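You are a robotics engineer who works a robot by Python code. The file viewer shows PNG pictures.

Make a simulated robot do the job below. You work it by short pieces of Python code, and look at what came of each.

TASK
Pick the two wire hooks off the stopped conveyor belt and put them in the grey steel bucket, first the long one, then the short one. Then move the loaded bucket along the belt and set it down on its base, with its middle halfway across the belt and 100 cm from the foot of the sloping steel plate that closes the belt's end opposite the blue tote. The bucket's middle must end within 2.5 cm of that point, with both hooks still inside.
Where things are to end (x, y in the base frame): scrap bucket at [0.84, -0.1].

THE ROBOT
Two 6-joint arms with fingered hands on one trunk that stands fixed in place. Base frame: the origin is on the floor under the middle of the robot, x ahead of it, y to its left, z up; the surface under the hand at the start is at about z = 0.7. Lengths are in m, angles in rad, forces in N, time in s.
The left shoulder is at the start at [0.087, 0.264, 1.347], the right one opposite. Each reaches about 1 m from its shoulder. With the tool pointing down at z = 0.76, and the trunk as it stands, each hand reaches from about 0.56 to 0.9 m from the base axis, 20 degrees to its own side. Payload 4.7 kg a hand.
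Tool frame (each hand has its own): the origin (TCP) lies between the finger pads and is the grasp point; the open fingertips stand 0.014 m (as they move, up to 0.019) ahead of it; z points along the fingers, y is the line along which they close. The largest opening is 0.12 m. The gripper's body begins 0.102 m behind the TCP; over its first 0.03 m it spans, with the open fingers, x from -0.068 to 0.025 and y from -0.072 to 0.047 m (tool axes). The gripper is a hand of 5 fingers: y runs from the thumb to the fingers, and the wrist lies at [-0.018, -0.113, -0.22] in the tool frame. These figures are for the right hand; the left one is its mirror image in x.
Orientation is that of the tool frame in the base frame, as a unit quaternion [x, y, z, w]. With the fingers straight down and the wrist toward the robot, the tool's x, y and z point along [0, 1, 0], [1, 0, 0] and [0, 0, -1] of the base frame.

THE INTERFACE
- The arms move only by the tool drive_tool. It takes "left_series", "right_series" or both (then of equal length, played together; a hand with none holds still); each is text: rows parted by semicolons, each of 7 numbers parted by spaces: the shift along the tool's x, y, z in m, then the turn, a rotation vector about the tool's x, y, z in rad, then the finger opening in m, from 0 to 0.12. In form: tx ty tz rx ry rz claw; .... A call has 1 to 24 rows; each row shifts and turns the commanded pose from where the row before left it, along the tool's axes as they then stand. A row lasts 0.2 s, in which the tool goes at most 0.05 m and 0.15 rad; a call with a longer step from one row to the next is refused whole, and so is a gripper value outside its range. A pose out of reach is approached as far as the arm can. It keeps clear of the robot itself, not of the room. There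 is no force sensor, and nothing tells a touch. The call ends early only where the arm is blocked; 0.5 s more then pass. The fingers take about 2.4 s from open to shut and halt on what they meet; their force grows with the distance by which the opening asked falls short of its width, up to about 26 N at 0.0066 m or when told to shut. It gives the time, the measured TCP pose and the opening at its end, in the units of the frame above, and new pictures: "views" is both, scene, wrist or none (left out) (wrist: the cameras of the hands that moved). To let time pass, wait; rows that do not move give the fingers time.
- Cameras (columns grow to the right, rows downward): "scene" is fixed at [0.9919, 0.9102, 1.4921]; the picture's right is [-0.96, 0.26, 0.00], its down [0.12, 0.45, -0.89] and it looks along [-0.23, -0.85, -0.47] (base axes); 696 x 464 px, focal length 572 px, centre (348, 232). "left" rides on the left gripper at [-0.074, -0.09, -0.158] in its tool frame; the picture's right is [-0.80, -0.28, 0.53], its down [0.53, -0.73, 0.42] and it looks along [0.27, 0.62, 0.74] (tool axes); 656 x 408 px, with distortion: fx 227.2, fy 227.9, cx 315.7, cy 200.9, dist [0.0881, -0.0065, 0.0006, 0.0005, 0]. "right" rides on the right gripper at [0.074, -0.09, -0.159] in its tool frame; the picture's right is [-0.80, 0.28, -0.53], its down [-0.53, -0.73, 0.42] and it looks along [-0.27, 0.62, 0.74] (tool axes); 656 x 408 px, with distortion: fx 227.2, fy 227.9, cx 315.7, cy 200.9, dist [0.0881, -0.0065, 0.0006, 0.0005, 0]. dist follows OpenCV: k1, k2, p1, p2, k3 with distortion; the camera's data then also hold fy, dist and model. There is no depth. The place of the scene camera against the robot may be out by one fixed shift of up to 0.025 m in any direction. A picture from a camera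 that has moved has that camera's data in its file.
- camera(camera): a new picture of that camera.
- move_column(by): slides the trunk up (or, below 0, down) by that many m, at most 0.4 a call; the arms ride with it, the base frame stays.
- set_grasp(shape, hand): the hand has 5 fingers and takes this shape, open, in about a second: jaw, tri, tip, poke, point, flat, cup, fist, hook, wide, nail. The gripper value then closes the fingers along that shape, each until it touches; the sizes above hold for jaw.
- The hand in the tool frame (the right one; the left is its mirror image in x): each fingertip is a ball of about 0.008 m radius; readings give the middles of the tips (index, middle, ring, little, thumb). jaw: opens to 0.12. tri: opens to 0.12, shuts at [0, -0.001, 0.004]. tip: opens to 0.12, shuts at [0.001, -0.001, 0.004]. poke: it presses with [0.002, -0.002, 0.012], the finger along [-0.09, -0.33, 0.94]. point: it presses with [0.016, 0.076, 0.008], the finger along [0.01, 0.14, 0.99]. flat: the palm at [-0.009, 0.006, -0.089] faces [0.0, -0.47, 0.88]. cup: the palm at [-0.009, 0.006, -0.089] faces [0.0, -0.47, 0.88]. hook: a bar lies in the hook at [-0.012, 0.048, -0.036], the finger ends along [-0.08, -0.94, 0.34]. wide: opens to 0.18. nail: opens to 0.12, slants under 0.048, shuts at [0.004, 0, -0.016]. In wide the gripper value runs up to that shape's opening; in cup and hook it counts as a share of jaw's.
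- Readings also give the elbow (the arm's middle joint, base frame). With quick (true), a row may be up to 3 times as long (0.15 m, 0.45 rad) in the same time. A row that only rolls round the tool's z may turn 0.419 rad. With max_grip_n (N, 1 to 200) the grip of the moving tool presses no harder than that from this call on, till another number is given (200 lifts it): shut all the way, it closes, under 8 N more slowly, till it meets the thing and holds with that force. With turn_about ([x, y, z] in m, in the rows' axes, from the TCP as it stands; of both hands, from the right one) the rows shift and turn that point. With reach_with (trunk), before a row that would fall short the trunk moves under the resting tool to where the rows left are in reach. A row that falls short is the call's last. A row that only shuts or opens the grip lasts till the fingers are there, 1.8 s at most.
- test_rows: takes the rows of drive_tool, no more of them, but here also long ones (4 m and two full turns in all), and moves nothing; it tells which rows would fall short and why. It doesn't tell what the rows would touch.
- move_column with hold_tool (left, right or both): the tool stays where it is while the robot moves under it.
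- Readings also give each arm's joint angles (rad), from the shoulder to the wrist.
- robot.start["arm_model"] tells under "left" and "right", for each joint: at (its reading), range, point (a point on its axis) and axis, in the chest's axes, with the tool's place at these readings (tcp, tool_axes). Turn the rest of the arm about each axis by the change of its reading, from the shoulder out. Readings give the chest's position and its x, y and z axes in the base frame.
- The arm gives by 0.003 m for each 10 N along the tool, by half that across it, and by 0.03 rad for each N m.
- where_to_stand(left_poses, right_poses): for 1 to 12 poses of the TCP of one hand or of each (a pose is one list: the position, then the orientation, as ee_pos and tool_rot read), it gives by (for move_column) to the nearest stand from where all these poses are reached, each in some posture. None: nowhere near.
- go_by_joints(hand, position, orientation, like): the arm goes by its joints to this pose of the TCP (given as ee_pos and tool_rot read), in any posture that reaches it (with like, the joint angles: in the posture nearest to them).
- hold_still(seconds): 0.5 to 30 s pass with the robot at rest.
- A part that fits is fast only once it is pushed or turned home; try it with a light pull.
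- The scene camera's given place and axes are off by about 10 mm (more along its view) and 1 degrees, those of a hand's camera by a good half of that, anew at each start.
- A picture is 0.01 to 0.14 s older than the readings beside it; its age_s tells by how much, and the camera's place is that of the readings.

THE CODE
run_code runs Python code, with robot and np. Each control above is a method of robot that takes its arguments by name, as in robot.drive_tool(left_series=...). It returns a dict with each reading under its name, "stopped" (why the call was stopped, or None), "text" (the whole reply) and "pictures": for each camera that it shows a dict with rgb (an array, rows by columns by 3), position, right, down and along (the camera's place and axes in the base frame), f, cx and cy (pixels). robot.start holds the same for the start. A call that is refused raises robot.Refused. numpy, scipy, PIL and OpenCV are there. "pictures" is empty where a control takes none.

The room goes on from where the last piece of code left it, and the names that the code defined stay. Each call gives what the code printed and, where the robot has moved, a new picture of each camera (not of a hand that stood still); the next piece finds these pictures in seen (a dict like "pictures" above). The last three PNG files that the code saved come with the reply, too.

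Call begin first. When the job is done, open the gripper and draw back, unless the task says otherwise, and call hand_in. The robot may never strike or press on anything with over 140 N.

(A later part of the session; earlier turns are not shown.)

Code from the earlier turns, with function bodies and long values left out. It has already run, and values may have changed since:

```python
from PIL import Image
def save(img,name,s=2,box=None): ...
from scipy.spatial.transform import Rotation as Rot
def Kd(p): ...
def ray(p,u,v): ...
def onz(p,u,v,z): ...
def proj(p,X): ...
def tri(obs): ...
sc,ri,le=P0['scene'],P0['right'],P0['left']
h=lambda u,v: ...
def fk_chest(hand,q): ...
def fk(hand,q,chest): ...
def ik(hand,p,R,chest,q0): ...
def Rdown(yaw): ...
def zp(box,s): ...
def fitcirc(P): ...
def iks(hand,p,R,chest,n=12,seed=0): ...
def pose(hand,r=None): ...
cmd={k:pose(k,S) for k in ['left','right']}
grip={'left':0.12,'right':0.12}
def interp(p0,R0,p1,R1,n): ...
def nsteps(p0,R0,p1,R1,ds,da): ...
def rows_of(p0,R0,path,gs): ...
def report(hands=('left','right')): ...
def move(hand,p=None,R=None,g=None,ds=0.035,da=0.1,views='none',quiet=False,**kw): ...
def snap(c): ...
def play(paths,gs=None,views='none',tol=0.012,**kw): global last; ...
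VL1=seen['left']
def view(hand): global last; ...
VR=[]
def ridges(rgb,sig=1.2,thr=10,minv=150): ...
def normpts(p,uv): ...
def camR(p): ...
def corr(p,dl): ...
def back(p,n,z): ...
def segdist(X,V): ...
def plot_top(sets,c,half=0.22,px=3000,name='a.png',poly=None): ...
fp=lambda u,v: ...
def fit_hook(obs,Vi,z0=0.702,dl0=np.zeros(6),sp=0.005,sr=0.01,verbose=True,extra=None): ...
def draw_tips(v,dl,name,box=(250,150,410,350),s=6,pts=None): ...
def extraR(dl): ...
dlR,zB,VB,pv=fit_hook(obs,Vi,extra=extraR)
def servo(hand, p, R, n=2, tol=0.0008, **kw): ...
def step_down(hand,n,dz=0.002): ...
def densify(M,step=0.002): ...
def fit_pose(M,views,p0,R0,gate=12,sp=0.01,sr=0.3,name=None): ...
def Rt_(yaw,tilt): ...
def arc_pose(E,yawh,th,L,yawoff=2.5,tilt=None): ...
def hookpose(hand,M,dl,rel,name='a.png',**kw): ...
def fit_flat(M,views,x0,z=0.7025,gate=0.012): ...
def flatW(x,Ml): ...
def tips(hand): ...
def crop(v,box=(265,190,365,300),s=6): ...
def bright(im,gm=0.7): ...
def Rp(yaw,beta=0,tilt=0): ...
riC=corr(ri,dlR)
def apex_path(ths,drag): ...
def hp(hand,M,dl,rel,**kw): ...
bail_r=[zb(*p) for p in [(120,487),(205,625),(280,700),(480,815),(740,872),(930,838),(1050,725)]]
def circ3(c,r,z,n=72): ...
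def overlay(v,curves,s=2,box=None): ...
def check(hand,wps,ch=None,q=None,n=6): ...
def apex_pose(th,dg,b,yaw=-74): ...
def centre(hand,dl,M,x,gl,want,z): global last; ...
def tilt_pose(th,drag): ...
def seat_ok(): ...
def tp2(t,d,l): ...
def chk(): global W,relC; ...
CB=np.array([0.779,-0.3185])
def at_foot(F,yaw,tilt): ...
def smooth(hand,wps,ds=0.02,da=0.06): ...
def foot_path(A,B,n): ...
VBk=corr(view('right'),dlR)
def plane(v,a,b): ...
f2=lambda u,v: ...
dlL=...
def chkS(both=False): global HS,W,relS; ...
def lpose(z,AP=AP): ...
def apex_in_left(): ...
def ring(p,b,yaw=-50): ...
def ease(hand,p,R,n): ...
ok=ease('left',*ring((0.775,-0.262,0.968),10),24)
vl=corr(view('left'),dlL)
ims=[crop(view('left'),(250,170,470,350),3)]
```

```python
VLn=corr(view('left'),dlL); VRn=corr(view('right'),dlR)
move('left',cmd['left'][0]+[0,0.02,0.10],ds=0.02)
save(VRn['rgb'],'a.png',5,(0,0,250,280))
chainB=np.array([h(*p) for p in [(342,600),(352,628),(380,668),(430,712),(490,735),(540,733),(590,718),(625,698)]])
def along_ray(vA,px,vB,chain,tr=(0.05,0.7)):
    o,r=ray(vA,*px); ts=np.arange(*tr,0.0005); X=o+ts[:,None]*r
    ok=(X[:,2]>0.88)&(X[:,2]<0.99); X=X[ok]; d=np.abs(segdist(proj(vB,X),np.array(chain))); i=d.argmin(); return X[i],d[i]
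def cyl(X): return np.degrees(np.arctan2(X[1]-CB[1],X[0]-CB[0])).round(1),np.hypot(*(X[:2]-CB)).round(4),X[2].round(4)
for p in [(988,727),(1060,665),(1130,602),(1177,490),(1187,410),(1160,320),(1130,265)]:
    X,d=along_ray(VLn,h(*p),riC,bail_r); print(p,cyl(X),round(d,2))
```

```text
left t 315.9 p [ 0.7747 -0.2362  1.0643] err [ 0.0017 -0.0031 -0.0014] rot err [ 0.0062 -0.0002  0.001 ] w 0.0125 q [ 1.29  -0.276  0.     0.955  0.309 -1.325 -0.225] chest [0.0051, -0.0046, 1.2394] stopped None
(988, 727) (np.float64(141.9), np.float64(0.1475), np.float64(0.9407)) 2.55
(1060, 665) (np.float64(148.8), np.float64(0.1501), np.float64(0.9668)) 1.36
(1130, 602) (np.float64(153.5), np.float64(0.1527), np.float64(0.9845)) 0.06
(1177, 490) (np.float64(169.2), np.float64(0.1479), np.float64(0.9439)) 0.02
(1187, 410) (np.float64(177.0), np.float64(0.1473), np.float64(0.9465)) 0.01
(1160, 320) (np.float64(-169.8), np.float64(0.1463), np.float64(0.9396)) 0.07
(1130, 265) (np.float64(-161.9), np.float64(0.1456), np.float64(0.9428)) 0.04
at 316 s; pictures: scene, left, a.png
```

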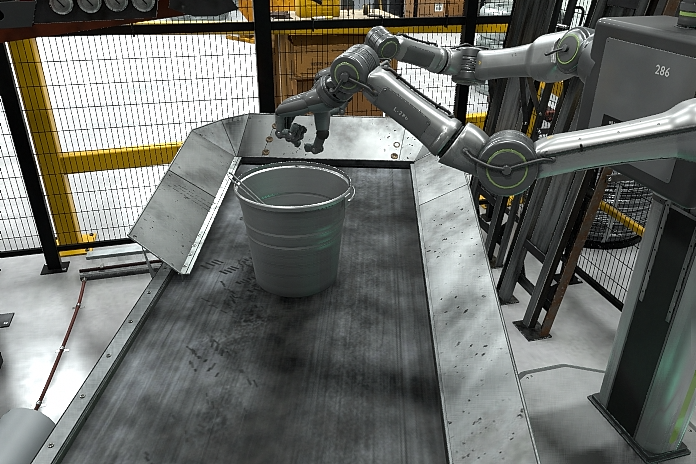

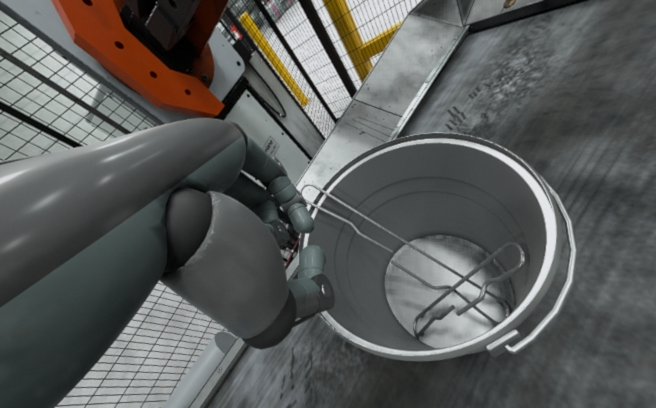

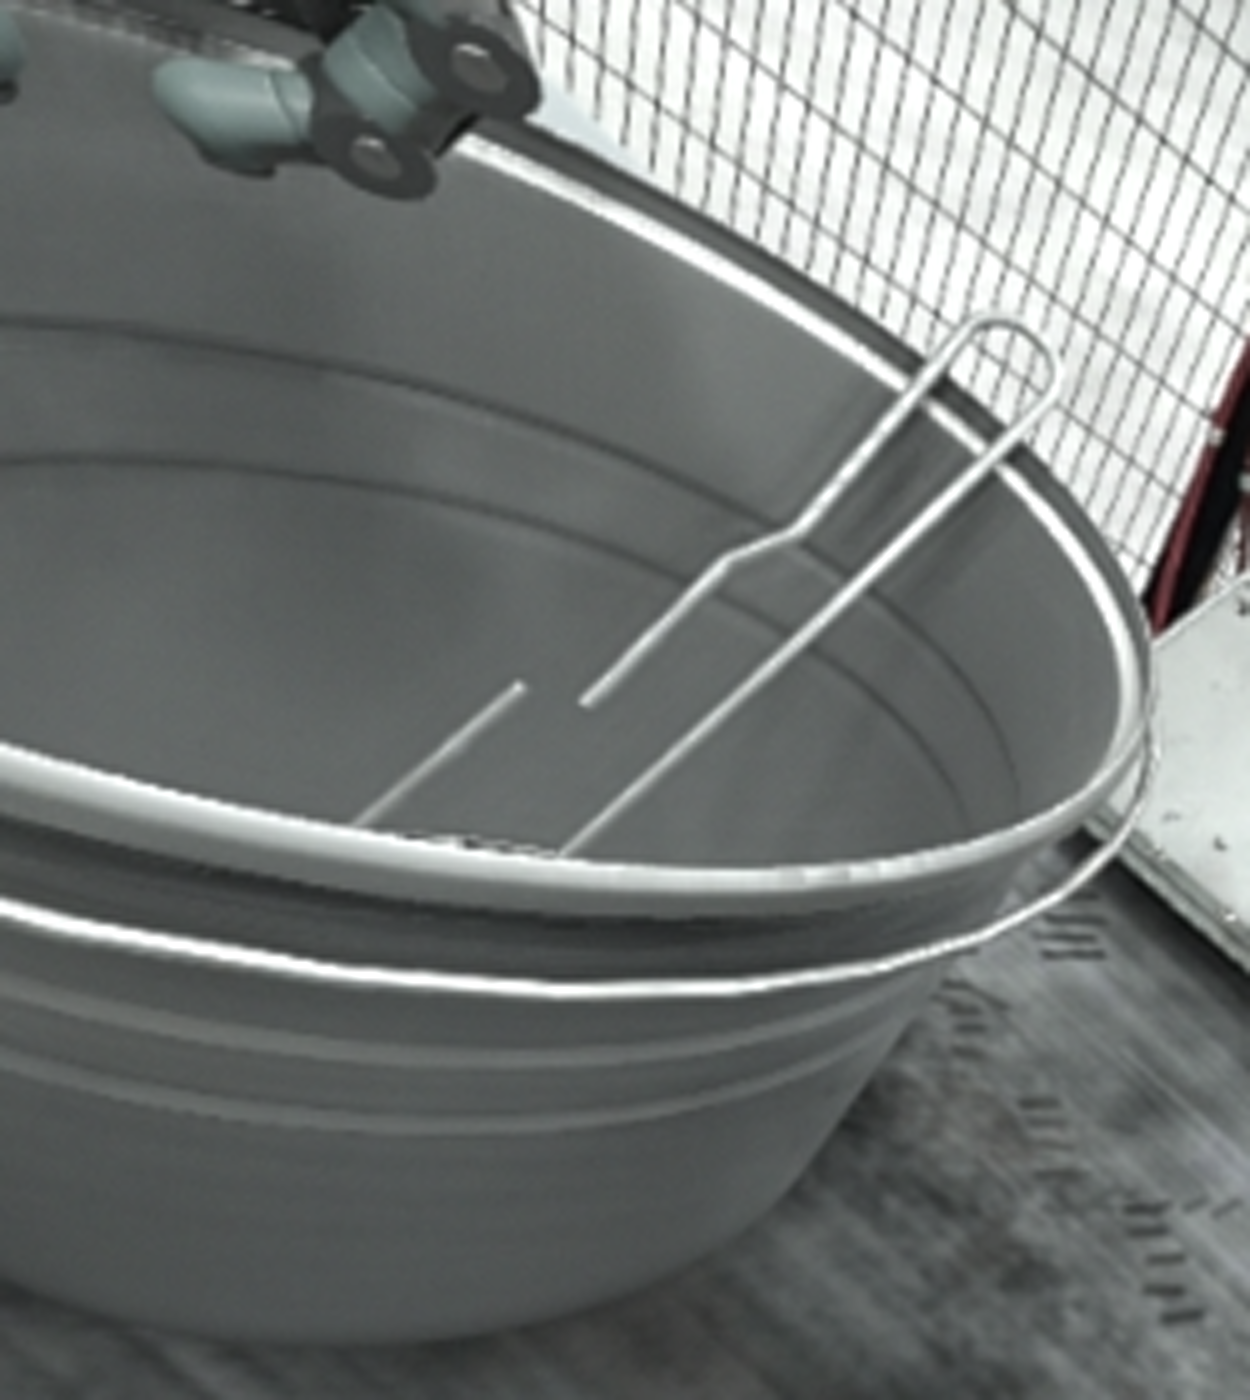

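```python
vl1=corr(VL1,dlL); l0_=corr(le,dlL)
foot=np.array([onz(riC,*h(815,590),0.70),onz(riC,*h(757,812),0.70),onz(corr(VR[3],dlR),437,340,0.70),onz(corr(VR[3],dlR),427,405,0.70)]); print('foot',foot)
far=np.array([onz(l0_,*h(590,334),0.70),onz(l0_,*h(800,243),0.70),onz(l0_,*h(1018,150),0.70),onz(VBk,*h(250,12),0.70),onz(VBk,*h(480,262),0.70),onz(VBk,*h(590,372),0.70)]); print('far',far)
near=np.array([onz(corr(VR[1],dlR),*h(304,500),0.70),onz(corr(VR[1],dlR),*h(290,100),0.70),onz(corr(VR[1],dlR),*h(298,780),0.70),onz(vl1,500,283,0.70),onz(vl1,650,273,0.70)]); print('near',near)
c=np.polyfit(far[:,1],far[:,0],1); ub=np.array([c[0],1])/np.hypot(c[0],1); vb=np.array([ub[1],-ub[0]]); print(ub)
T=np.array([0.84,-0.1]); print('far',(far[:,:2]-T)@vb,'near',(near[:,:2]-T)@vb,'foot',(foot[:,:2]-T)@ub)
def rimpose(hand,C,az,z,r=0.125,tilt=20,b=0):
    a=np.radians(az); e=np.array([np.cos(a),np.sin(a),0]); yaw=az+180
    R=Rdown(yaw); sgn=1 if R[0,0]>0 else -1
    R=R@Rot.from_euler('y',sgn*tilt,degrees=True).as_matrix()@Rot.from_euler('x',-b,degrees=True).as_matrix()
    return np.r_[C,z]+e*r,R
for az in [90,100]:
  for tilt in [15,25]:
    print('az',az,'tilt',tilt)
    for hand,a in [('left',az),('right',az-180)]:
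        check(hand,[rimpose(hand,CB,a,1.02,tilt=tilt),rimpose(hand,CB,a,0.92,tilt=tilt),rimpose(hand,T,a,0.95,tilt=tilt),rimpose(hand,T,a,0.92,tilt=tilt),rimpose(hand,T,a,1.02,tilt=tilt)],n=5)
```

```text
foot [[ 0.841  -1.1553  0.7   ]
 [ 0.4923 -1.0498  0.7   ]
 [ 0.6234 -1.0939  0.7   ]
 [ 0.5233 -1.0606  0.7   ]]
far [[ 1.308   0.2707  0.7   ]
 [ 1.1797 -0.1242  0.7   ]
 [ 1.0934 -0.3683  0.7   ]
 [ 1.3204  0.3232  0.7   ]
 [ 1.1812 -0.108   0.7   ]
 [ 1.1199 -0.3469  0.7   ]]
near [[ 0.3728 -0.513   0.7   ]
 [ 0.4962 -0.1369  0.7   ]
 [ 0.3245 -0.6652  0.7   ]
 [ 0.6123  0.2294  0.7   ]
 [ 0.5708  0.0938  0.7   ]]
[0.3031 0.953 ]
far [0.3336 0.331  0.3228 0.3296 0.3276 0.3415] near [-0.32   -0.3165 -0.32   -0.3168 -0.3152] foot [-1.0053 -1.0105 -1.0129 -1.0115]
az 90 tilt 15
[ 0.779  -0.1935  1.02  ] [ 1.36 -0.19  0.    0.69  0.6  -1.38 -1.07] err 0.0000 dq 0.17 elbow [0.47 0.08 1.15]
[ 0.779  -0.1935  0.92  ] [ 1.27 -0.23  0.    0.57  0.58 -1.22 -1.19] err 0.0000 dq 0.04 elbow [0.45 0.08 1.12]
[0.84  0.025 0.95 ] [ 1.17  0.09  0.    0.75  0.78 -1.46 -1.34] err 0.0000 dq 0.11 elbow [0.49 0.22 1.1 ]
[0.84  0.025 0.92 ] [ 1.15  0.08  0.    0.71  0.78 -1.41 -1.38] err 0.0000 dq 0.01 elbow [0.48 0.21 1.09]
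[0.84  0.025 1.02 ] [ 1.24  0.12  0.    0.8   0.81 -1.55 -1.26] err 0.0000 dq 0.03 elbow [0.5  0.22 1.13]
[ 0.779  -0.4435  1.02  ] [ 1.01  0.72  0.    0.86  1.25 -1.79 -1.61] err 0.0000 dq 0.47 elbow [ 0.44 -0.49  1.13]
[ 0.779  -0.4435  0.92  ] [ 0.92  0.67  0.    0.78  1.21 -1.67 -1.75] err 0.0000 dq 0.03 elbow [ 0.43 -0.48  1.09]
[ 0.84  -0.225  0.95 ] [ 1.08  0.37  0.    0.8   0.98 -1.58 -1.5 ] err 0.0000 dq 0.08 elbow [ 0.48 -0.34  1.1 ]
[ 0.84  -0.225  0.92 ] [ 1.05  0.35  0.    0.76  0.97 -1.54 -1.55] err 0.0000 dq 0.01 elbow [ 0.48 -0.34  1.09]
[ 0.84  -0.225  1.02 ] [ 1.15  0.4   0.    0.85  1.01 -1.67 -1.42] err 0.0000 dq 0.03 elbow [ 0.49 -0.35  1.13]
az 90 tilt 25
[ 0.779  -0.1935  1.02  ] [ 1.22 -0.25  0.    0.95  0.44 -1.39 -1.1 ] err 0.0000 dq 0.18 elbow [0.44 0.08 1.1 ]
[ 0.779  -0.1935  0.92  ] [ 1.1  -0.28  0.    0.86  0.4  -1.23 -1.21] err 0.0000 dq 0.04 elbow [0.42 0.08 1.06]
[0.84  0.025 0.95 ] [ 1.04  0.06  0.    1.01  0.7  -1.43 -1.35] err 0.0000 dq 0.07 elbow [0.46 0.22 1.05]
[0.84  0.025 0.92 ] [ 1.01  0.05  0.    0.98  0.69 -1.38 -1.39] err 0.0000 dq 0.01 elbow [0.46 0.22 1.04]
[0.84  0.025 1.02 ] [ 1.12  0.09  0.    1.06  0.73 -1.52 -1.27] err 0.0000 dq 0.03 elbow [0.48 0.22 1.08]
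[ 0.779  -0.4435  1.02  ] [ 0.88  0.76  0.    1.08  1.33 -1.65 -1.6 ] err 0.0000 dq 0.45 elbow [ 0.4  -0.51  1.1 ]
[ 0.779  -0.4435  0.92  ] [ 0.79  0.69  0.    1.01  1.29 -1.55 -1.74] err 0.0000 dq 0.03 elbow [ 0.39 -0.5   1.05]
[ 0.84  -0.225  0.95 ] [ 0.95  0.37  0.    1.05  0.98 -1.51 -1.5 ] err 0.0000 dq 0.07 elbow [ 0.45 -0.36  1.05]
[ 0.84  -0.225  0.92 ] [ 0.93  0.35  0.    1.02  0.97 -1.47 -1.54] err 0.0000 dq 0.01 elbow [ 0.45 -0.36  1.04]
[ 0.84  -0.225  1.02 ] [ 1.03  0.4   0.    1.1   1.   -1.59 -1.41] err 0.0000 dq 0.03 elbow [ 0.47 -0.36  1.08]
az 100 tilt 15
[ 0.7573 -0.1954  1.02  ] [ 1.24 -0.26  0.    0.94  0.41 -1.46 -0.84] err 0.0000 dq 0.13 elbow [0.44 0.07 1.11]
[ 0.7573 -0.1954  0.92  ] [ 1.12 -0.29  0.    0.86  0.36 -1.3  -0.94] err 0.0000 dq 0.04 elbow [0.42 0.07 1.06]
[0.8183 0.0231 0.95  ] [ 1.05  0.05  0.    1.03  0.65 -1.5  -1.09] err 0.0000 dq 0.08 elbow [0.47 0.21 1.05]
[0.8183 0.0231 0.92  ] [ 1.02  0.04  0.    1.    0.63 -1.45 -1.12] err 0.0000 dq 0.01 elbow [0.46 0.21 1.04]
[0.8183 0.0231 1.02  ] [ 1.14  0.08  0.    1.07  0.68 -1.59 -1.01] err 0.0000 dq 0.03 elbow [0.48 0.22 1.09]
[ 0.8007 -0.4416  1.02  ] [ 1.23  0.68  0.    0.39  1.11 -1.81 -2.  ] err 0.0000 dq 0.55 elbow [ 0.48 -0.45  1.21]
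[ 0.8007 -0.4416  0.92  ] [ 1.21  0.63  0.    0.17  1.08 -1.65 -2.2 ] err 0.0036 dq 0.08 elbow [ 0.48 -0.43  1.19]
[ 0.8617 -0.2231  0.95  ] [ 1.35  0.36  0.    0.17  1.   -1.49 -1.94] err 0.0033 dq 0.11 elbow [ 0.51 -0.31  1.21]
[ 0.8617 -0.2231  0.92  ] [ 1.31  0.35  0.    0.17  1.01 -1.45 -1.97] err 0.0066 dq 0.01 elbow [ 0.51 -0.31  1.19]
[ 0.8617 -0.2231  1.02  ] [ 1.39  0.39  0.    0.27  1.01 -1.6  -1.84] err 0.0043 dq 0.07 elbow [ 0.52 -0.31  1.23]
az 100 tilt 25
[ 0.7573 -0.1954  1.02  ] [ 1.14 -0.32  0.    1.12  0.23 -1.44 -0.92] err 0.0000 dq 0.14 elbow [0.42 0.06 1.07]
[ 0.7573 -0.1954  0.92  ] [ 1.   -0.36  0.    1.04  0.18 -1.27 -1.02] err 0.0000 dq 0.04 elbow [0.39 0.06 1.03]
[0.8183 0.0231 0.95  ] [ 0.95  0.01  0.    1.22  0.53 -1.46 -1.14] err 0.0000 dq 0.08 elbow [0.44 0.21 1.01]
[0.8183 0.0231 0.92  ] [ 0.92 -0.    0.    1.19  0.52 -1.41 -1.18] err 0.0000 dq 0.01 elbow [0.43 0.21 1.  ]
[0.8183 0.0231 1.02  ] [ 1.04  0.04  0.    1.26  0.57 -1.56 -1.06] err 0.0000 dq 0.03 elbow [0.46 0.21 1.05]
[ 0.8007 -0.4416  1.02  ] [ 1.03  0.72  0.    0.78  1.3  -1.74 -1.9 ] err 0.0000 dq 0.51 elbow [ 0.44 -0.48  1.14]
[ 0.8007 -0.4416  0.92  ] [ 0.95  0.66  0.    0.68  1.26 -1.63 -2.05] err 0.0000 dq 0.04 elbow [ 0.43 -0.47  1.1 ]
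[ 0.8617 -0.2231  0.95  ] [ 1.09  0.37  0.    0.73  1.05 -1.52 -1.79] err 0.0000 dq 0.08 elbow [ 0.48 -0.34  1.1 ]
[ 0.8617 -0.2231  0.92  ] [ 1.07  0.36  0.    0.69  1.05 -1.48 -1.84] err 0.0000 dq 0.01 elbow [ 0.48 -0.34  1.09]
[ 0.8617 -0.2231  1.02  ] [ 1.15  0.41  0.    0.79  1.07 -1.61 -1.7 ] err 0.0000 dq 0.03 elbow [ 0.49 -0.35  1.13]
at 316 s; pictures: none, as the robot has not moved
```

```python
last=robot.set_grasp(shape='jaw',hand='left'); last=robot.set_grasp(shape='jaw',hand='right')
grip['left']=grip['right']=0.12
for k in cmd: cmd[k]=pose(k)
def both(tl,tr,g=None,ds=0.025,da=0.1,n=None,eased=False,**kw):
    tg={'left':tl,'right':tr}
    n=n or max(nsteps(*cmd[k],*tg[k],ds,da) for k in tg)
    ss=(1-np.cos(np.linspace(0,np.pi,n+1)[1:]))/2 if eased else np.linspace(0,1,n+1)[1:]
    paths={}
    for k in tg:
        p0,R0=cmd[k]; p1,R1=tg[k]; rv=Rot.from_matrix(R0.T@R1).as_rotvec()
        paths[k]=[(p0+(p1-p0)*s,R0@Rot.from_rotvec(rv*s).as_matrix()) for s in ss]
    return play(paths,None if g is None else {k:[g]*n for k in tg},**kw)
GL=lambda C,z,r=0.125:rimpose('left',C,90,z,r,tilt=18); GR=lambda C,z,r=0.125:rimpose('right',C,-90,z,r,tilt=18)
ok=both(GL(CB,1.02),GR(CB,1.02,0.132),g=0.07,max_grip_n=26); last=robot.hold_still(seconds=0.7); report()
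print(last['left_fingertips'],last['right_fingertips'])
save(bright(snap('scene')['rgb']),'b.png',5,(200,60,430,260))
```

```text
left t 322.8 p [ 0.7797 -0.1943  1.0203] err [ 0.0007 -0.0008  0.0003] rot err [-0.0046  0.001   0.0033] w 0.0707 q [ 1.295 -0.213  0.     0.841  0.539 -1.419 -1.051] chest [0.0068, -0.0032, 1.2391] stopped None
right t 322.8 p [ 0.7771 -0.4511  1.0214] err [-0.0019 -0.0006  0.0014] rot err [ 0.0026 -0.0053 -0.0036] w 0.0699 q [ 0.956  0.759  0.     0.983  1.302 -1.756 -1.578] chest [0.0068, -0.0032, 1.2391] stopped None
[[-0.0067, 0.0434, 0.005], [0.0131, 0.0447, 0.0043], [0.0336, 0.0441, -0.0002], [0.0511, 0.0462, -0.0144], [0.0005, -0.0441, 0.0038]] [[0.0076, 0.0425, 0.005], [-0.0131, 0.0429, 0.0052], [-0.0334, 0.0439, 0.0004], [-0.0489, 0.0413, -0.0137], [0.0003, -0.0445, 0.0048]]
at 323 s; pictures: scene, right, left, b.png
```

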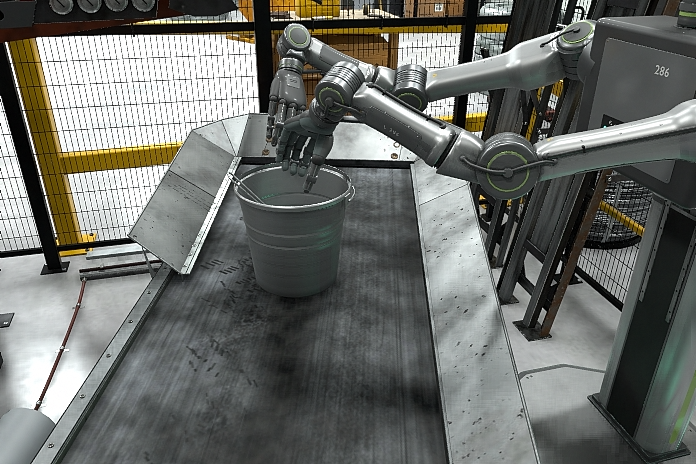

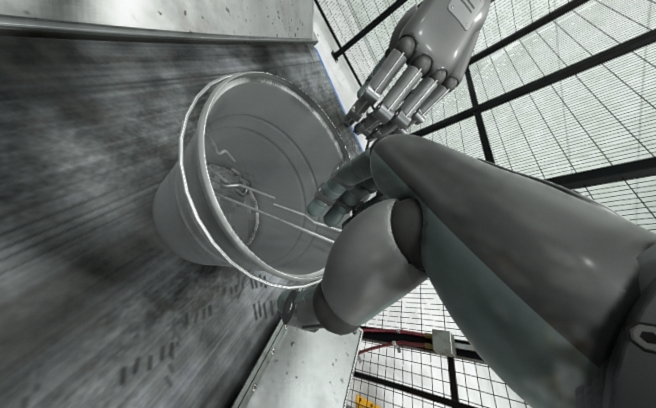

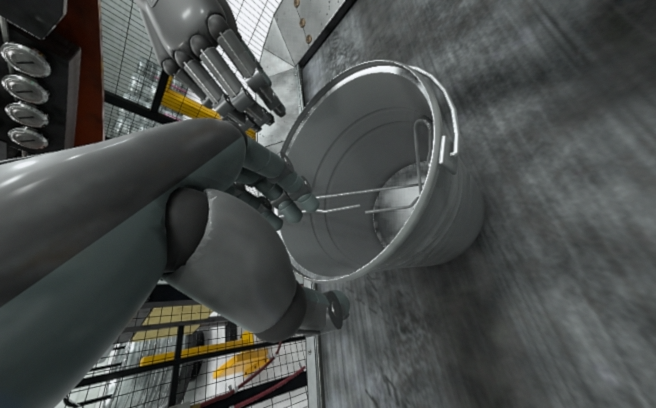

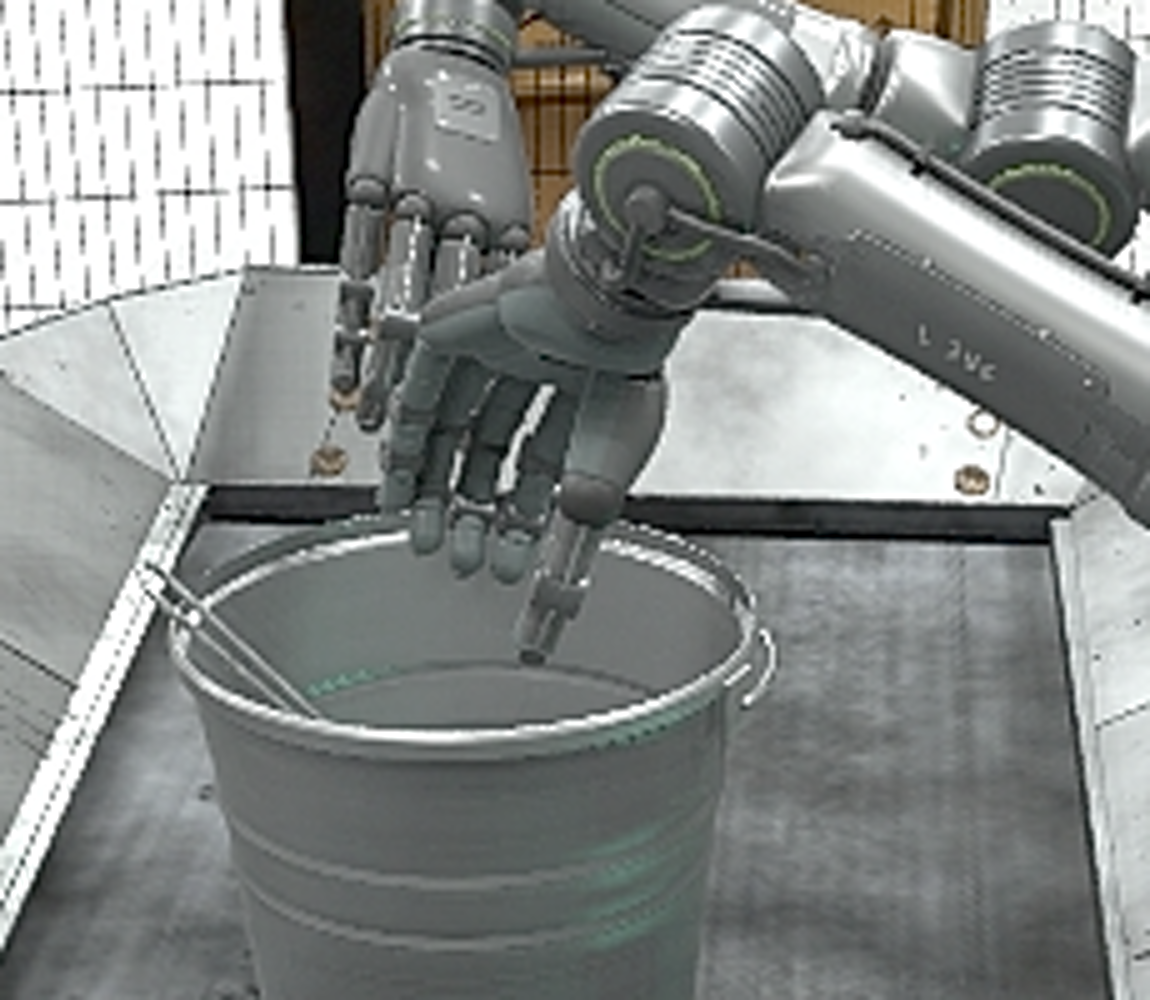

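```python
ok=both(GL(CB,0.918),GR(CB,0.918,0.130),ds=0.012); last=robot.hold_still(seconds=0.5); report()
def two(name='a.png'):
    a=corr(view('left'),dlL); b=corr(view('right'),dlR)
    Image.fromarray(bright(np.vstack([crop(a,(180,60,560,380),2),crop(b,(100,60,480,380),2)]),0.8)).save(name); return a,b
two()
save(bright(snap('scene')['rgb']),'b.png',5,(200,100,430,310))
```

```text
left t 325.8 p [ 0.7784 -0.1929  0.9189] err [-0.0006  0.0006  0.0009] rot err [-0.0046  0.001   0.0033] w 0.0707 q [ 1.18  -0.248  0.     0.75   0.499 -1.262 -1.162] chest [0.0067, -0.0031, 1.2391] stopped None
right t 325.8 p [ 0.7781 -0.4499  0.9185] err [-0.0009 -0.0014  0.0005] rot err [ 0.0026 -0.0053 -0.0036] w 0.0699 q [ 0.864  0.693  0.     0.897  1.251 -1.639 -1.721] chest [0.0067, -0.0031, 1.2391] stopped None
at 326 s; pictures: scene, right, left, a.png, b.png
```

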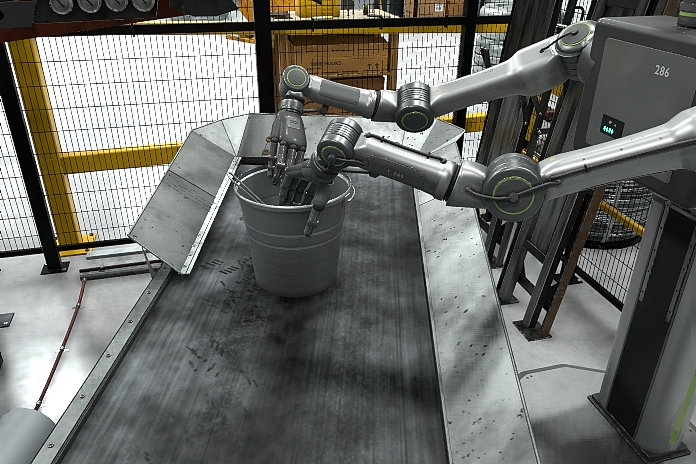

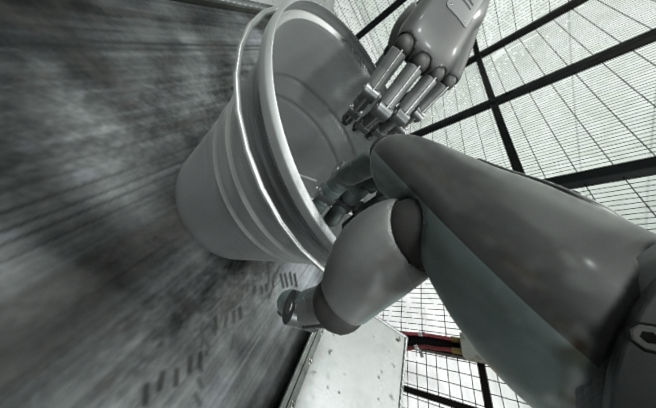

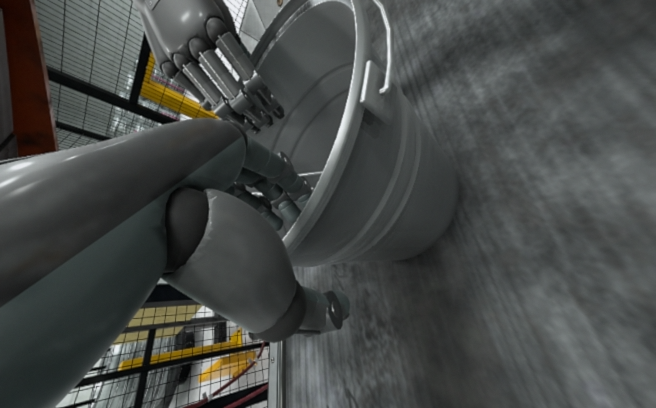

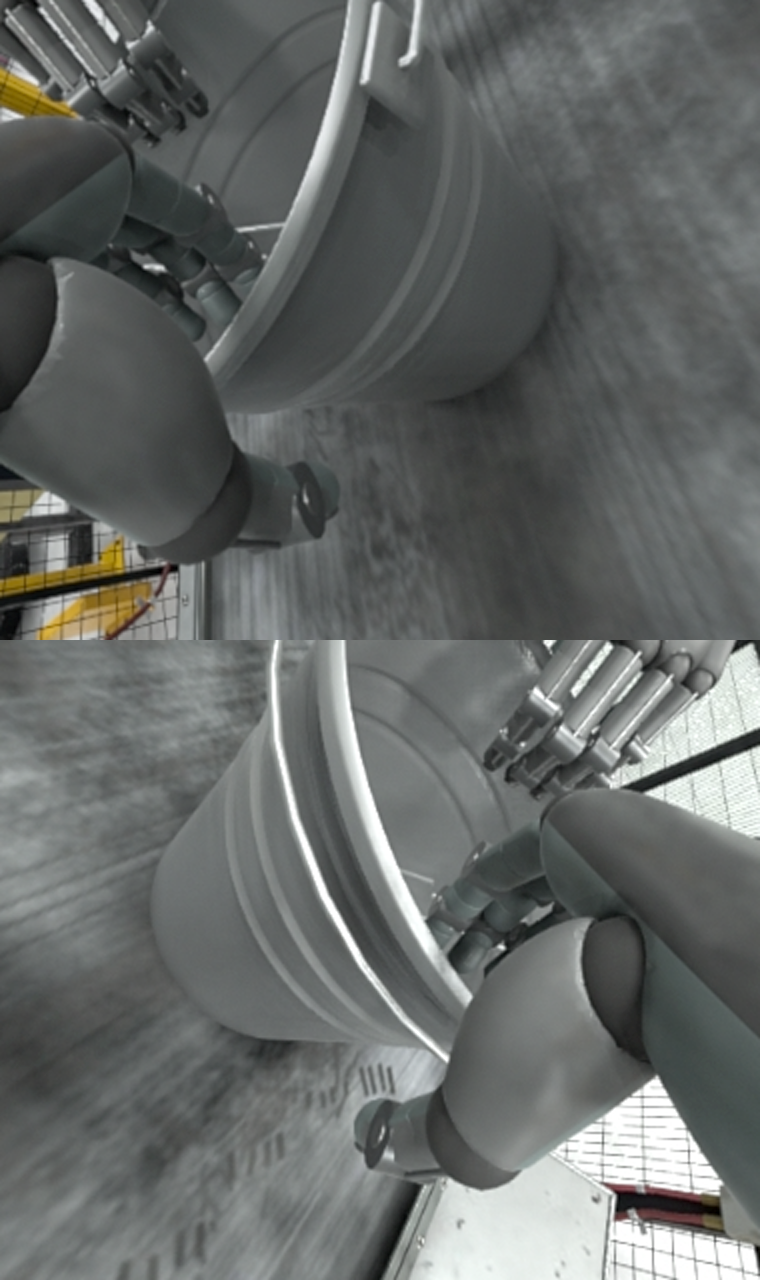

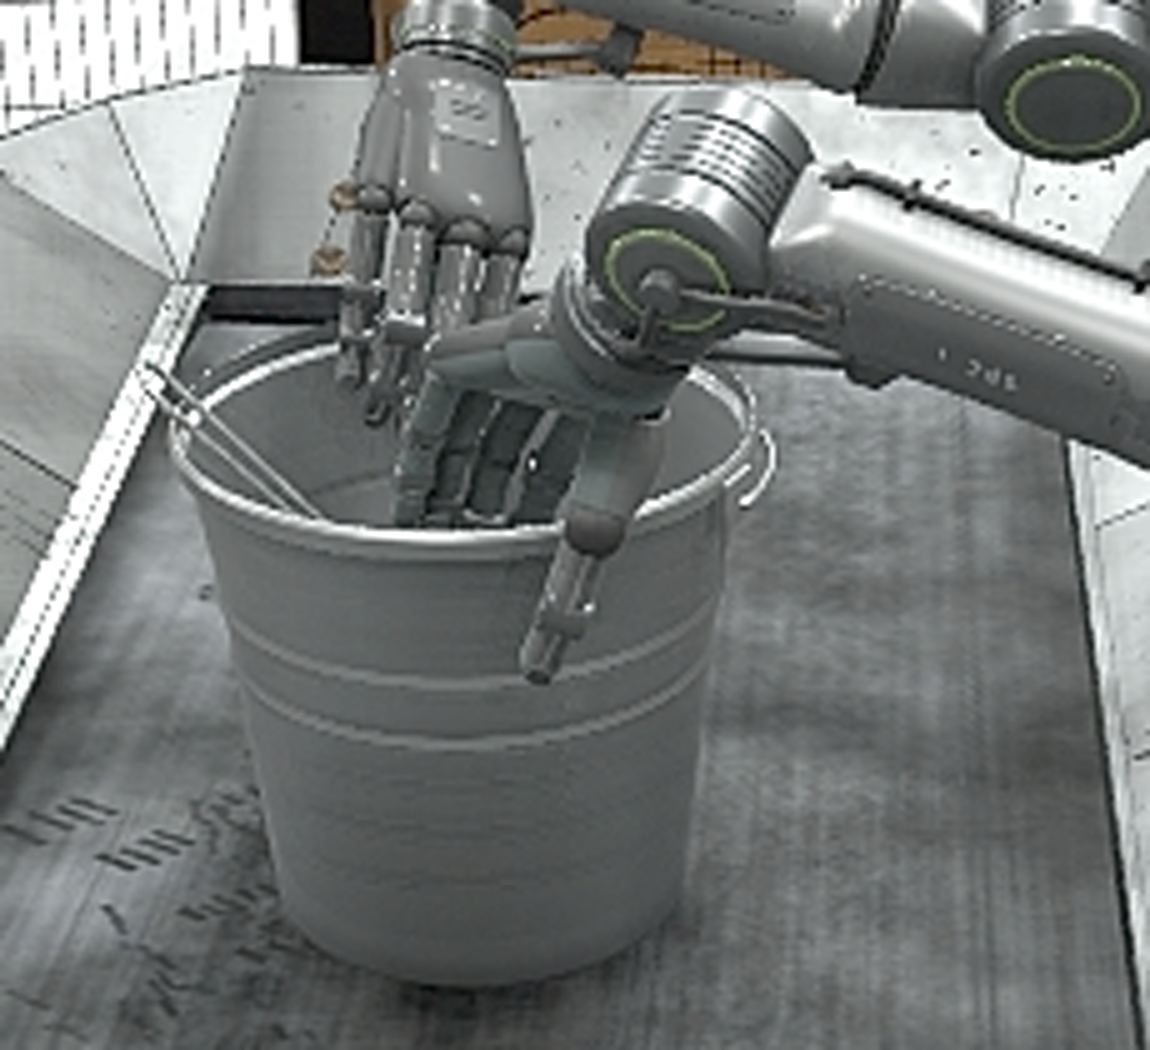

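```python
ok=both(GL(CB,0.918,0.125),GR(CB,0.918,0.126),g=0.04,n=2)
ok=both(GL(CB,0.918,0.125),GR(CB,0.918,0.126),g=0.0,n=1,max_grip_n=22); last=robot.hold_still(seconds=1.5); report()
print(last['left_fingertips'],last['right_fingertips'])
two()
save(bright(snap('scene')['rgb']),'b.png',5,(200,100,430,310))
```

```text
left t 330.8 p [ 0.7785 -0.193   0.9189] err [-0.0005  0.0005  0.0009] rot err [-0.0017  0.001  -0.0023] w 0.0 q [ 1.185 -0.246  0.     0.74   0.506 -1.262 -1.173] chest [0.0064, -0.0033, 1.2391] stopped None
right t 330.8 p [ 0.7811 -0.4442  0.92  ] err [0.0021 0.0003 0.002 ] rot err [ 0.012  -0.0033  0.014 ] w 0.0087 q [ 0.867  0.689  0.     0.894  1.262 -1.648 -1.731] chest [0.0064, -0.0033, 1.2391] stopped None
[[-0.0067, 0.0085, 0.004], [0.0131, 0.0068, 0.0052], [0.0333, 0.0099, -0.0002], [0.0504, 0.0111, -0.0152], [0.0002, -0.0098, 0.0032]] [[0.0077, 0.006, 0.0036], [-0.0129, 0.0052, 0.0032], [-0.0322, 0.007, -0.0001], [-0.0505, 0.0084, -0.0139], [0.0004, -0.0188, 0.0018]]
at 331 s; pictures: scene, right, left, a.png, b.png
```

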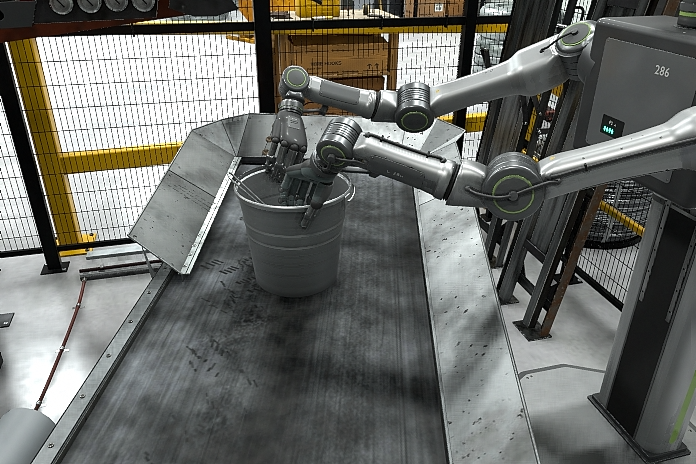

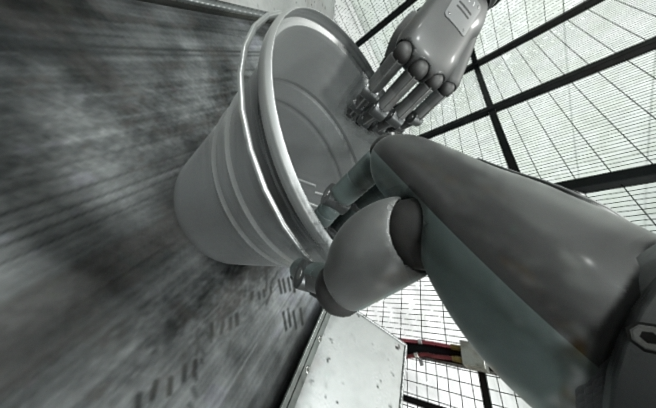

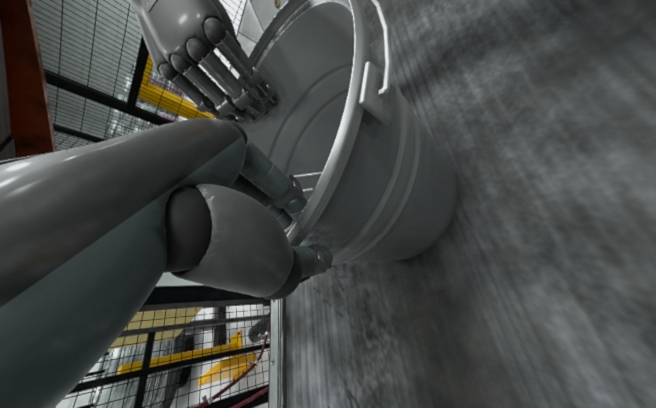

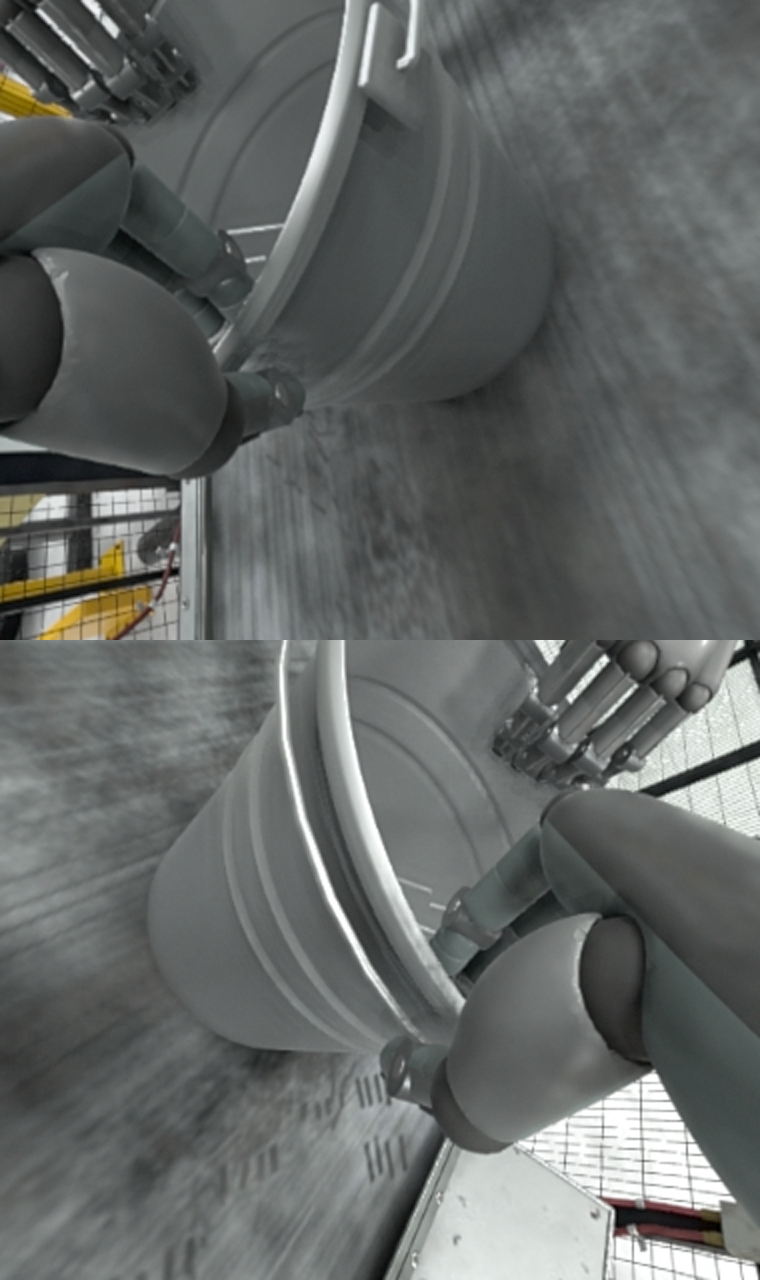

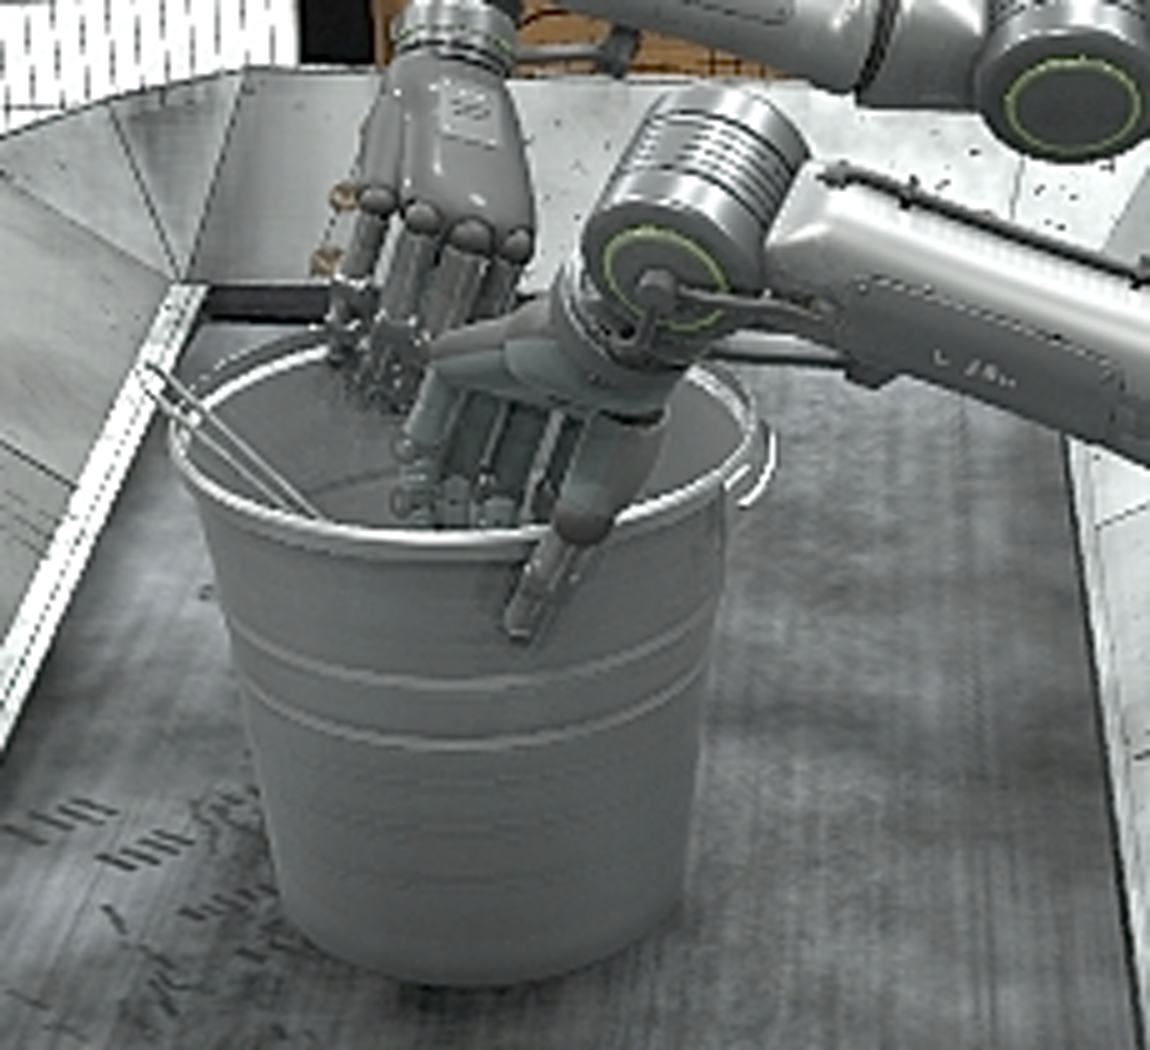

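```python
ok=both(GL(CB,0.95,0.125),GR(CB,0.95,0.126),n=10,eased=True); last=robot.hold_still(seconds=1.0); report()
print(last['left_fingertips'],last['right_fingertips'])
a,b=corr(view('left'),dlL),corr(view('right'),dlR)
cv=lambda C,dz:[circ3(C,0.138,0.957+dz,144),circ3(C,0.103,0.70+dz)]
Image.fromarray(np.vstack([overlay(a,cv(CB,0.03),2,(150,0,600,300)),overlay(b,cv(CB,0.03),2,(50,0,500,300))])).save('a.png')
save(bright(snap('scene')['rgb']),'b.png',5,(200,100,430,310))
```

```text
left t 334.4 p [ 0.7795 -0.1954  0.9498] err [ 0.0005 -0.0019 -0.0002] rot err [ 0.0013  0.0089 -0.0079] w 0.0 q [ 1.216 -0.237  0.     0.784  0.511 -1.321 -1.131] chest [0.0085, -0.0039, 1.2392] stopped None
right t 334.4 p [ 0.778  -0.4447  0.9499] err [-0.001  -0.0002 -0.0001] rot err [ 0.0159 -0.0053  0.0147] w 0.0083 q [ 0.887  0.712  0.     0.935  1.281 -1.682 -1.679] chest [0.0085, -0.0039, 1.2392] stopped None
[[-0.0061, 0.0063, 0.0043], [0.0131, 0.0068, 0.0052], [0.0328, 0.0089, -0.0005], [0.0502, 0.0092, -0.015], [0.0001, -0.0086, 0.004]] [[0.0078, 0.0066, 0.0044], [-0.0143, 0.0053, 0.004], [-0.0321, 0.0069, -0.0001], [-0.0497, 0.0068, -0.0149], [0.0007, -0.0187, 0.0021]]
at 334 s; pictures: scene, right, left, a.png, b.png
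```

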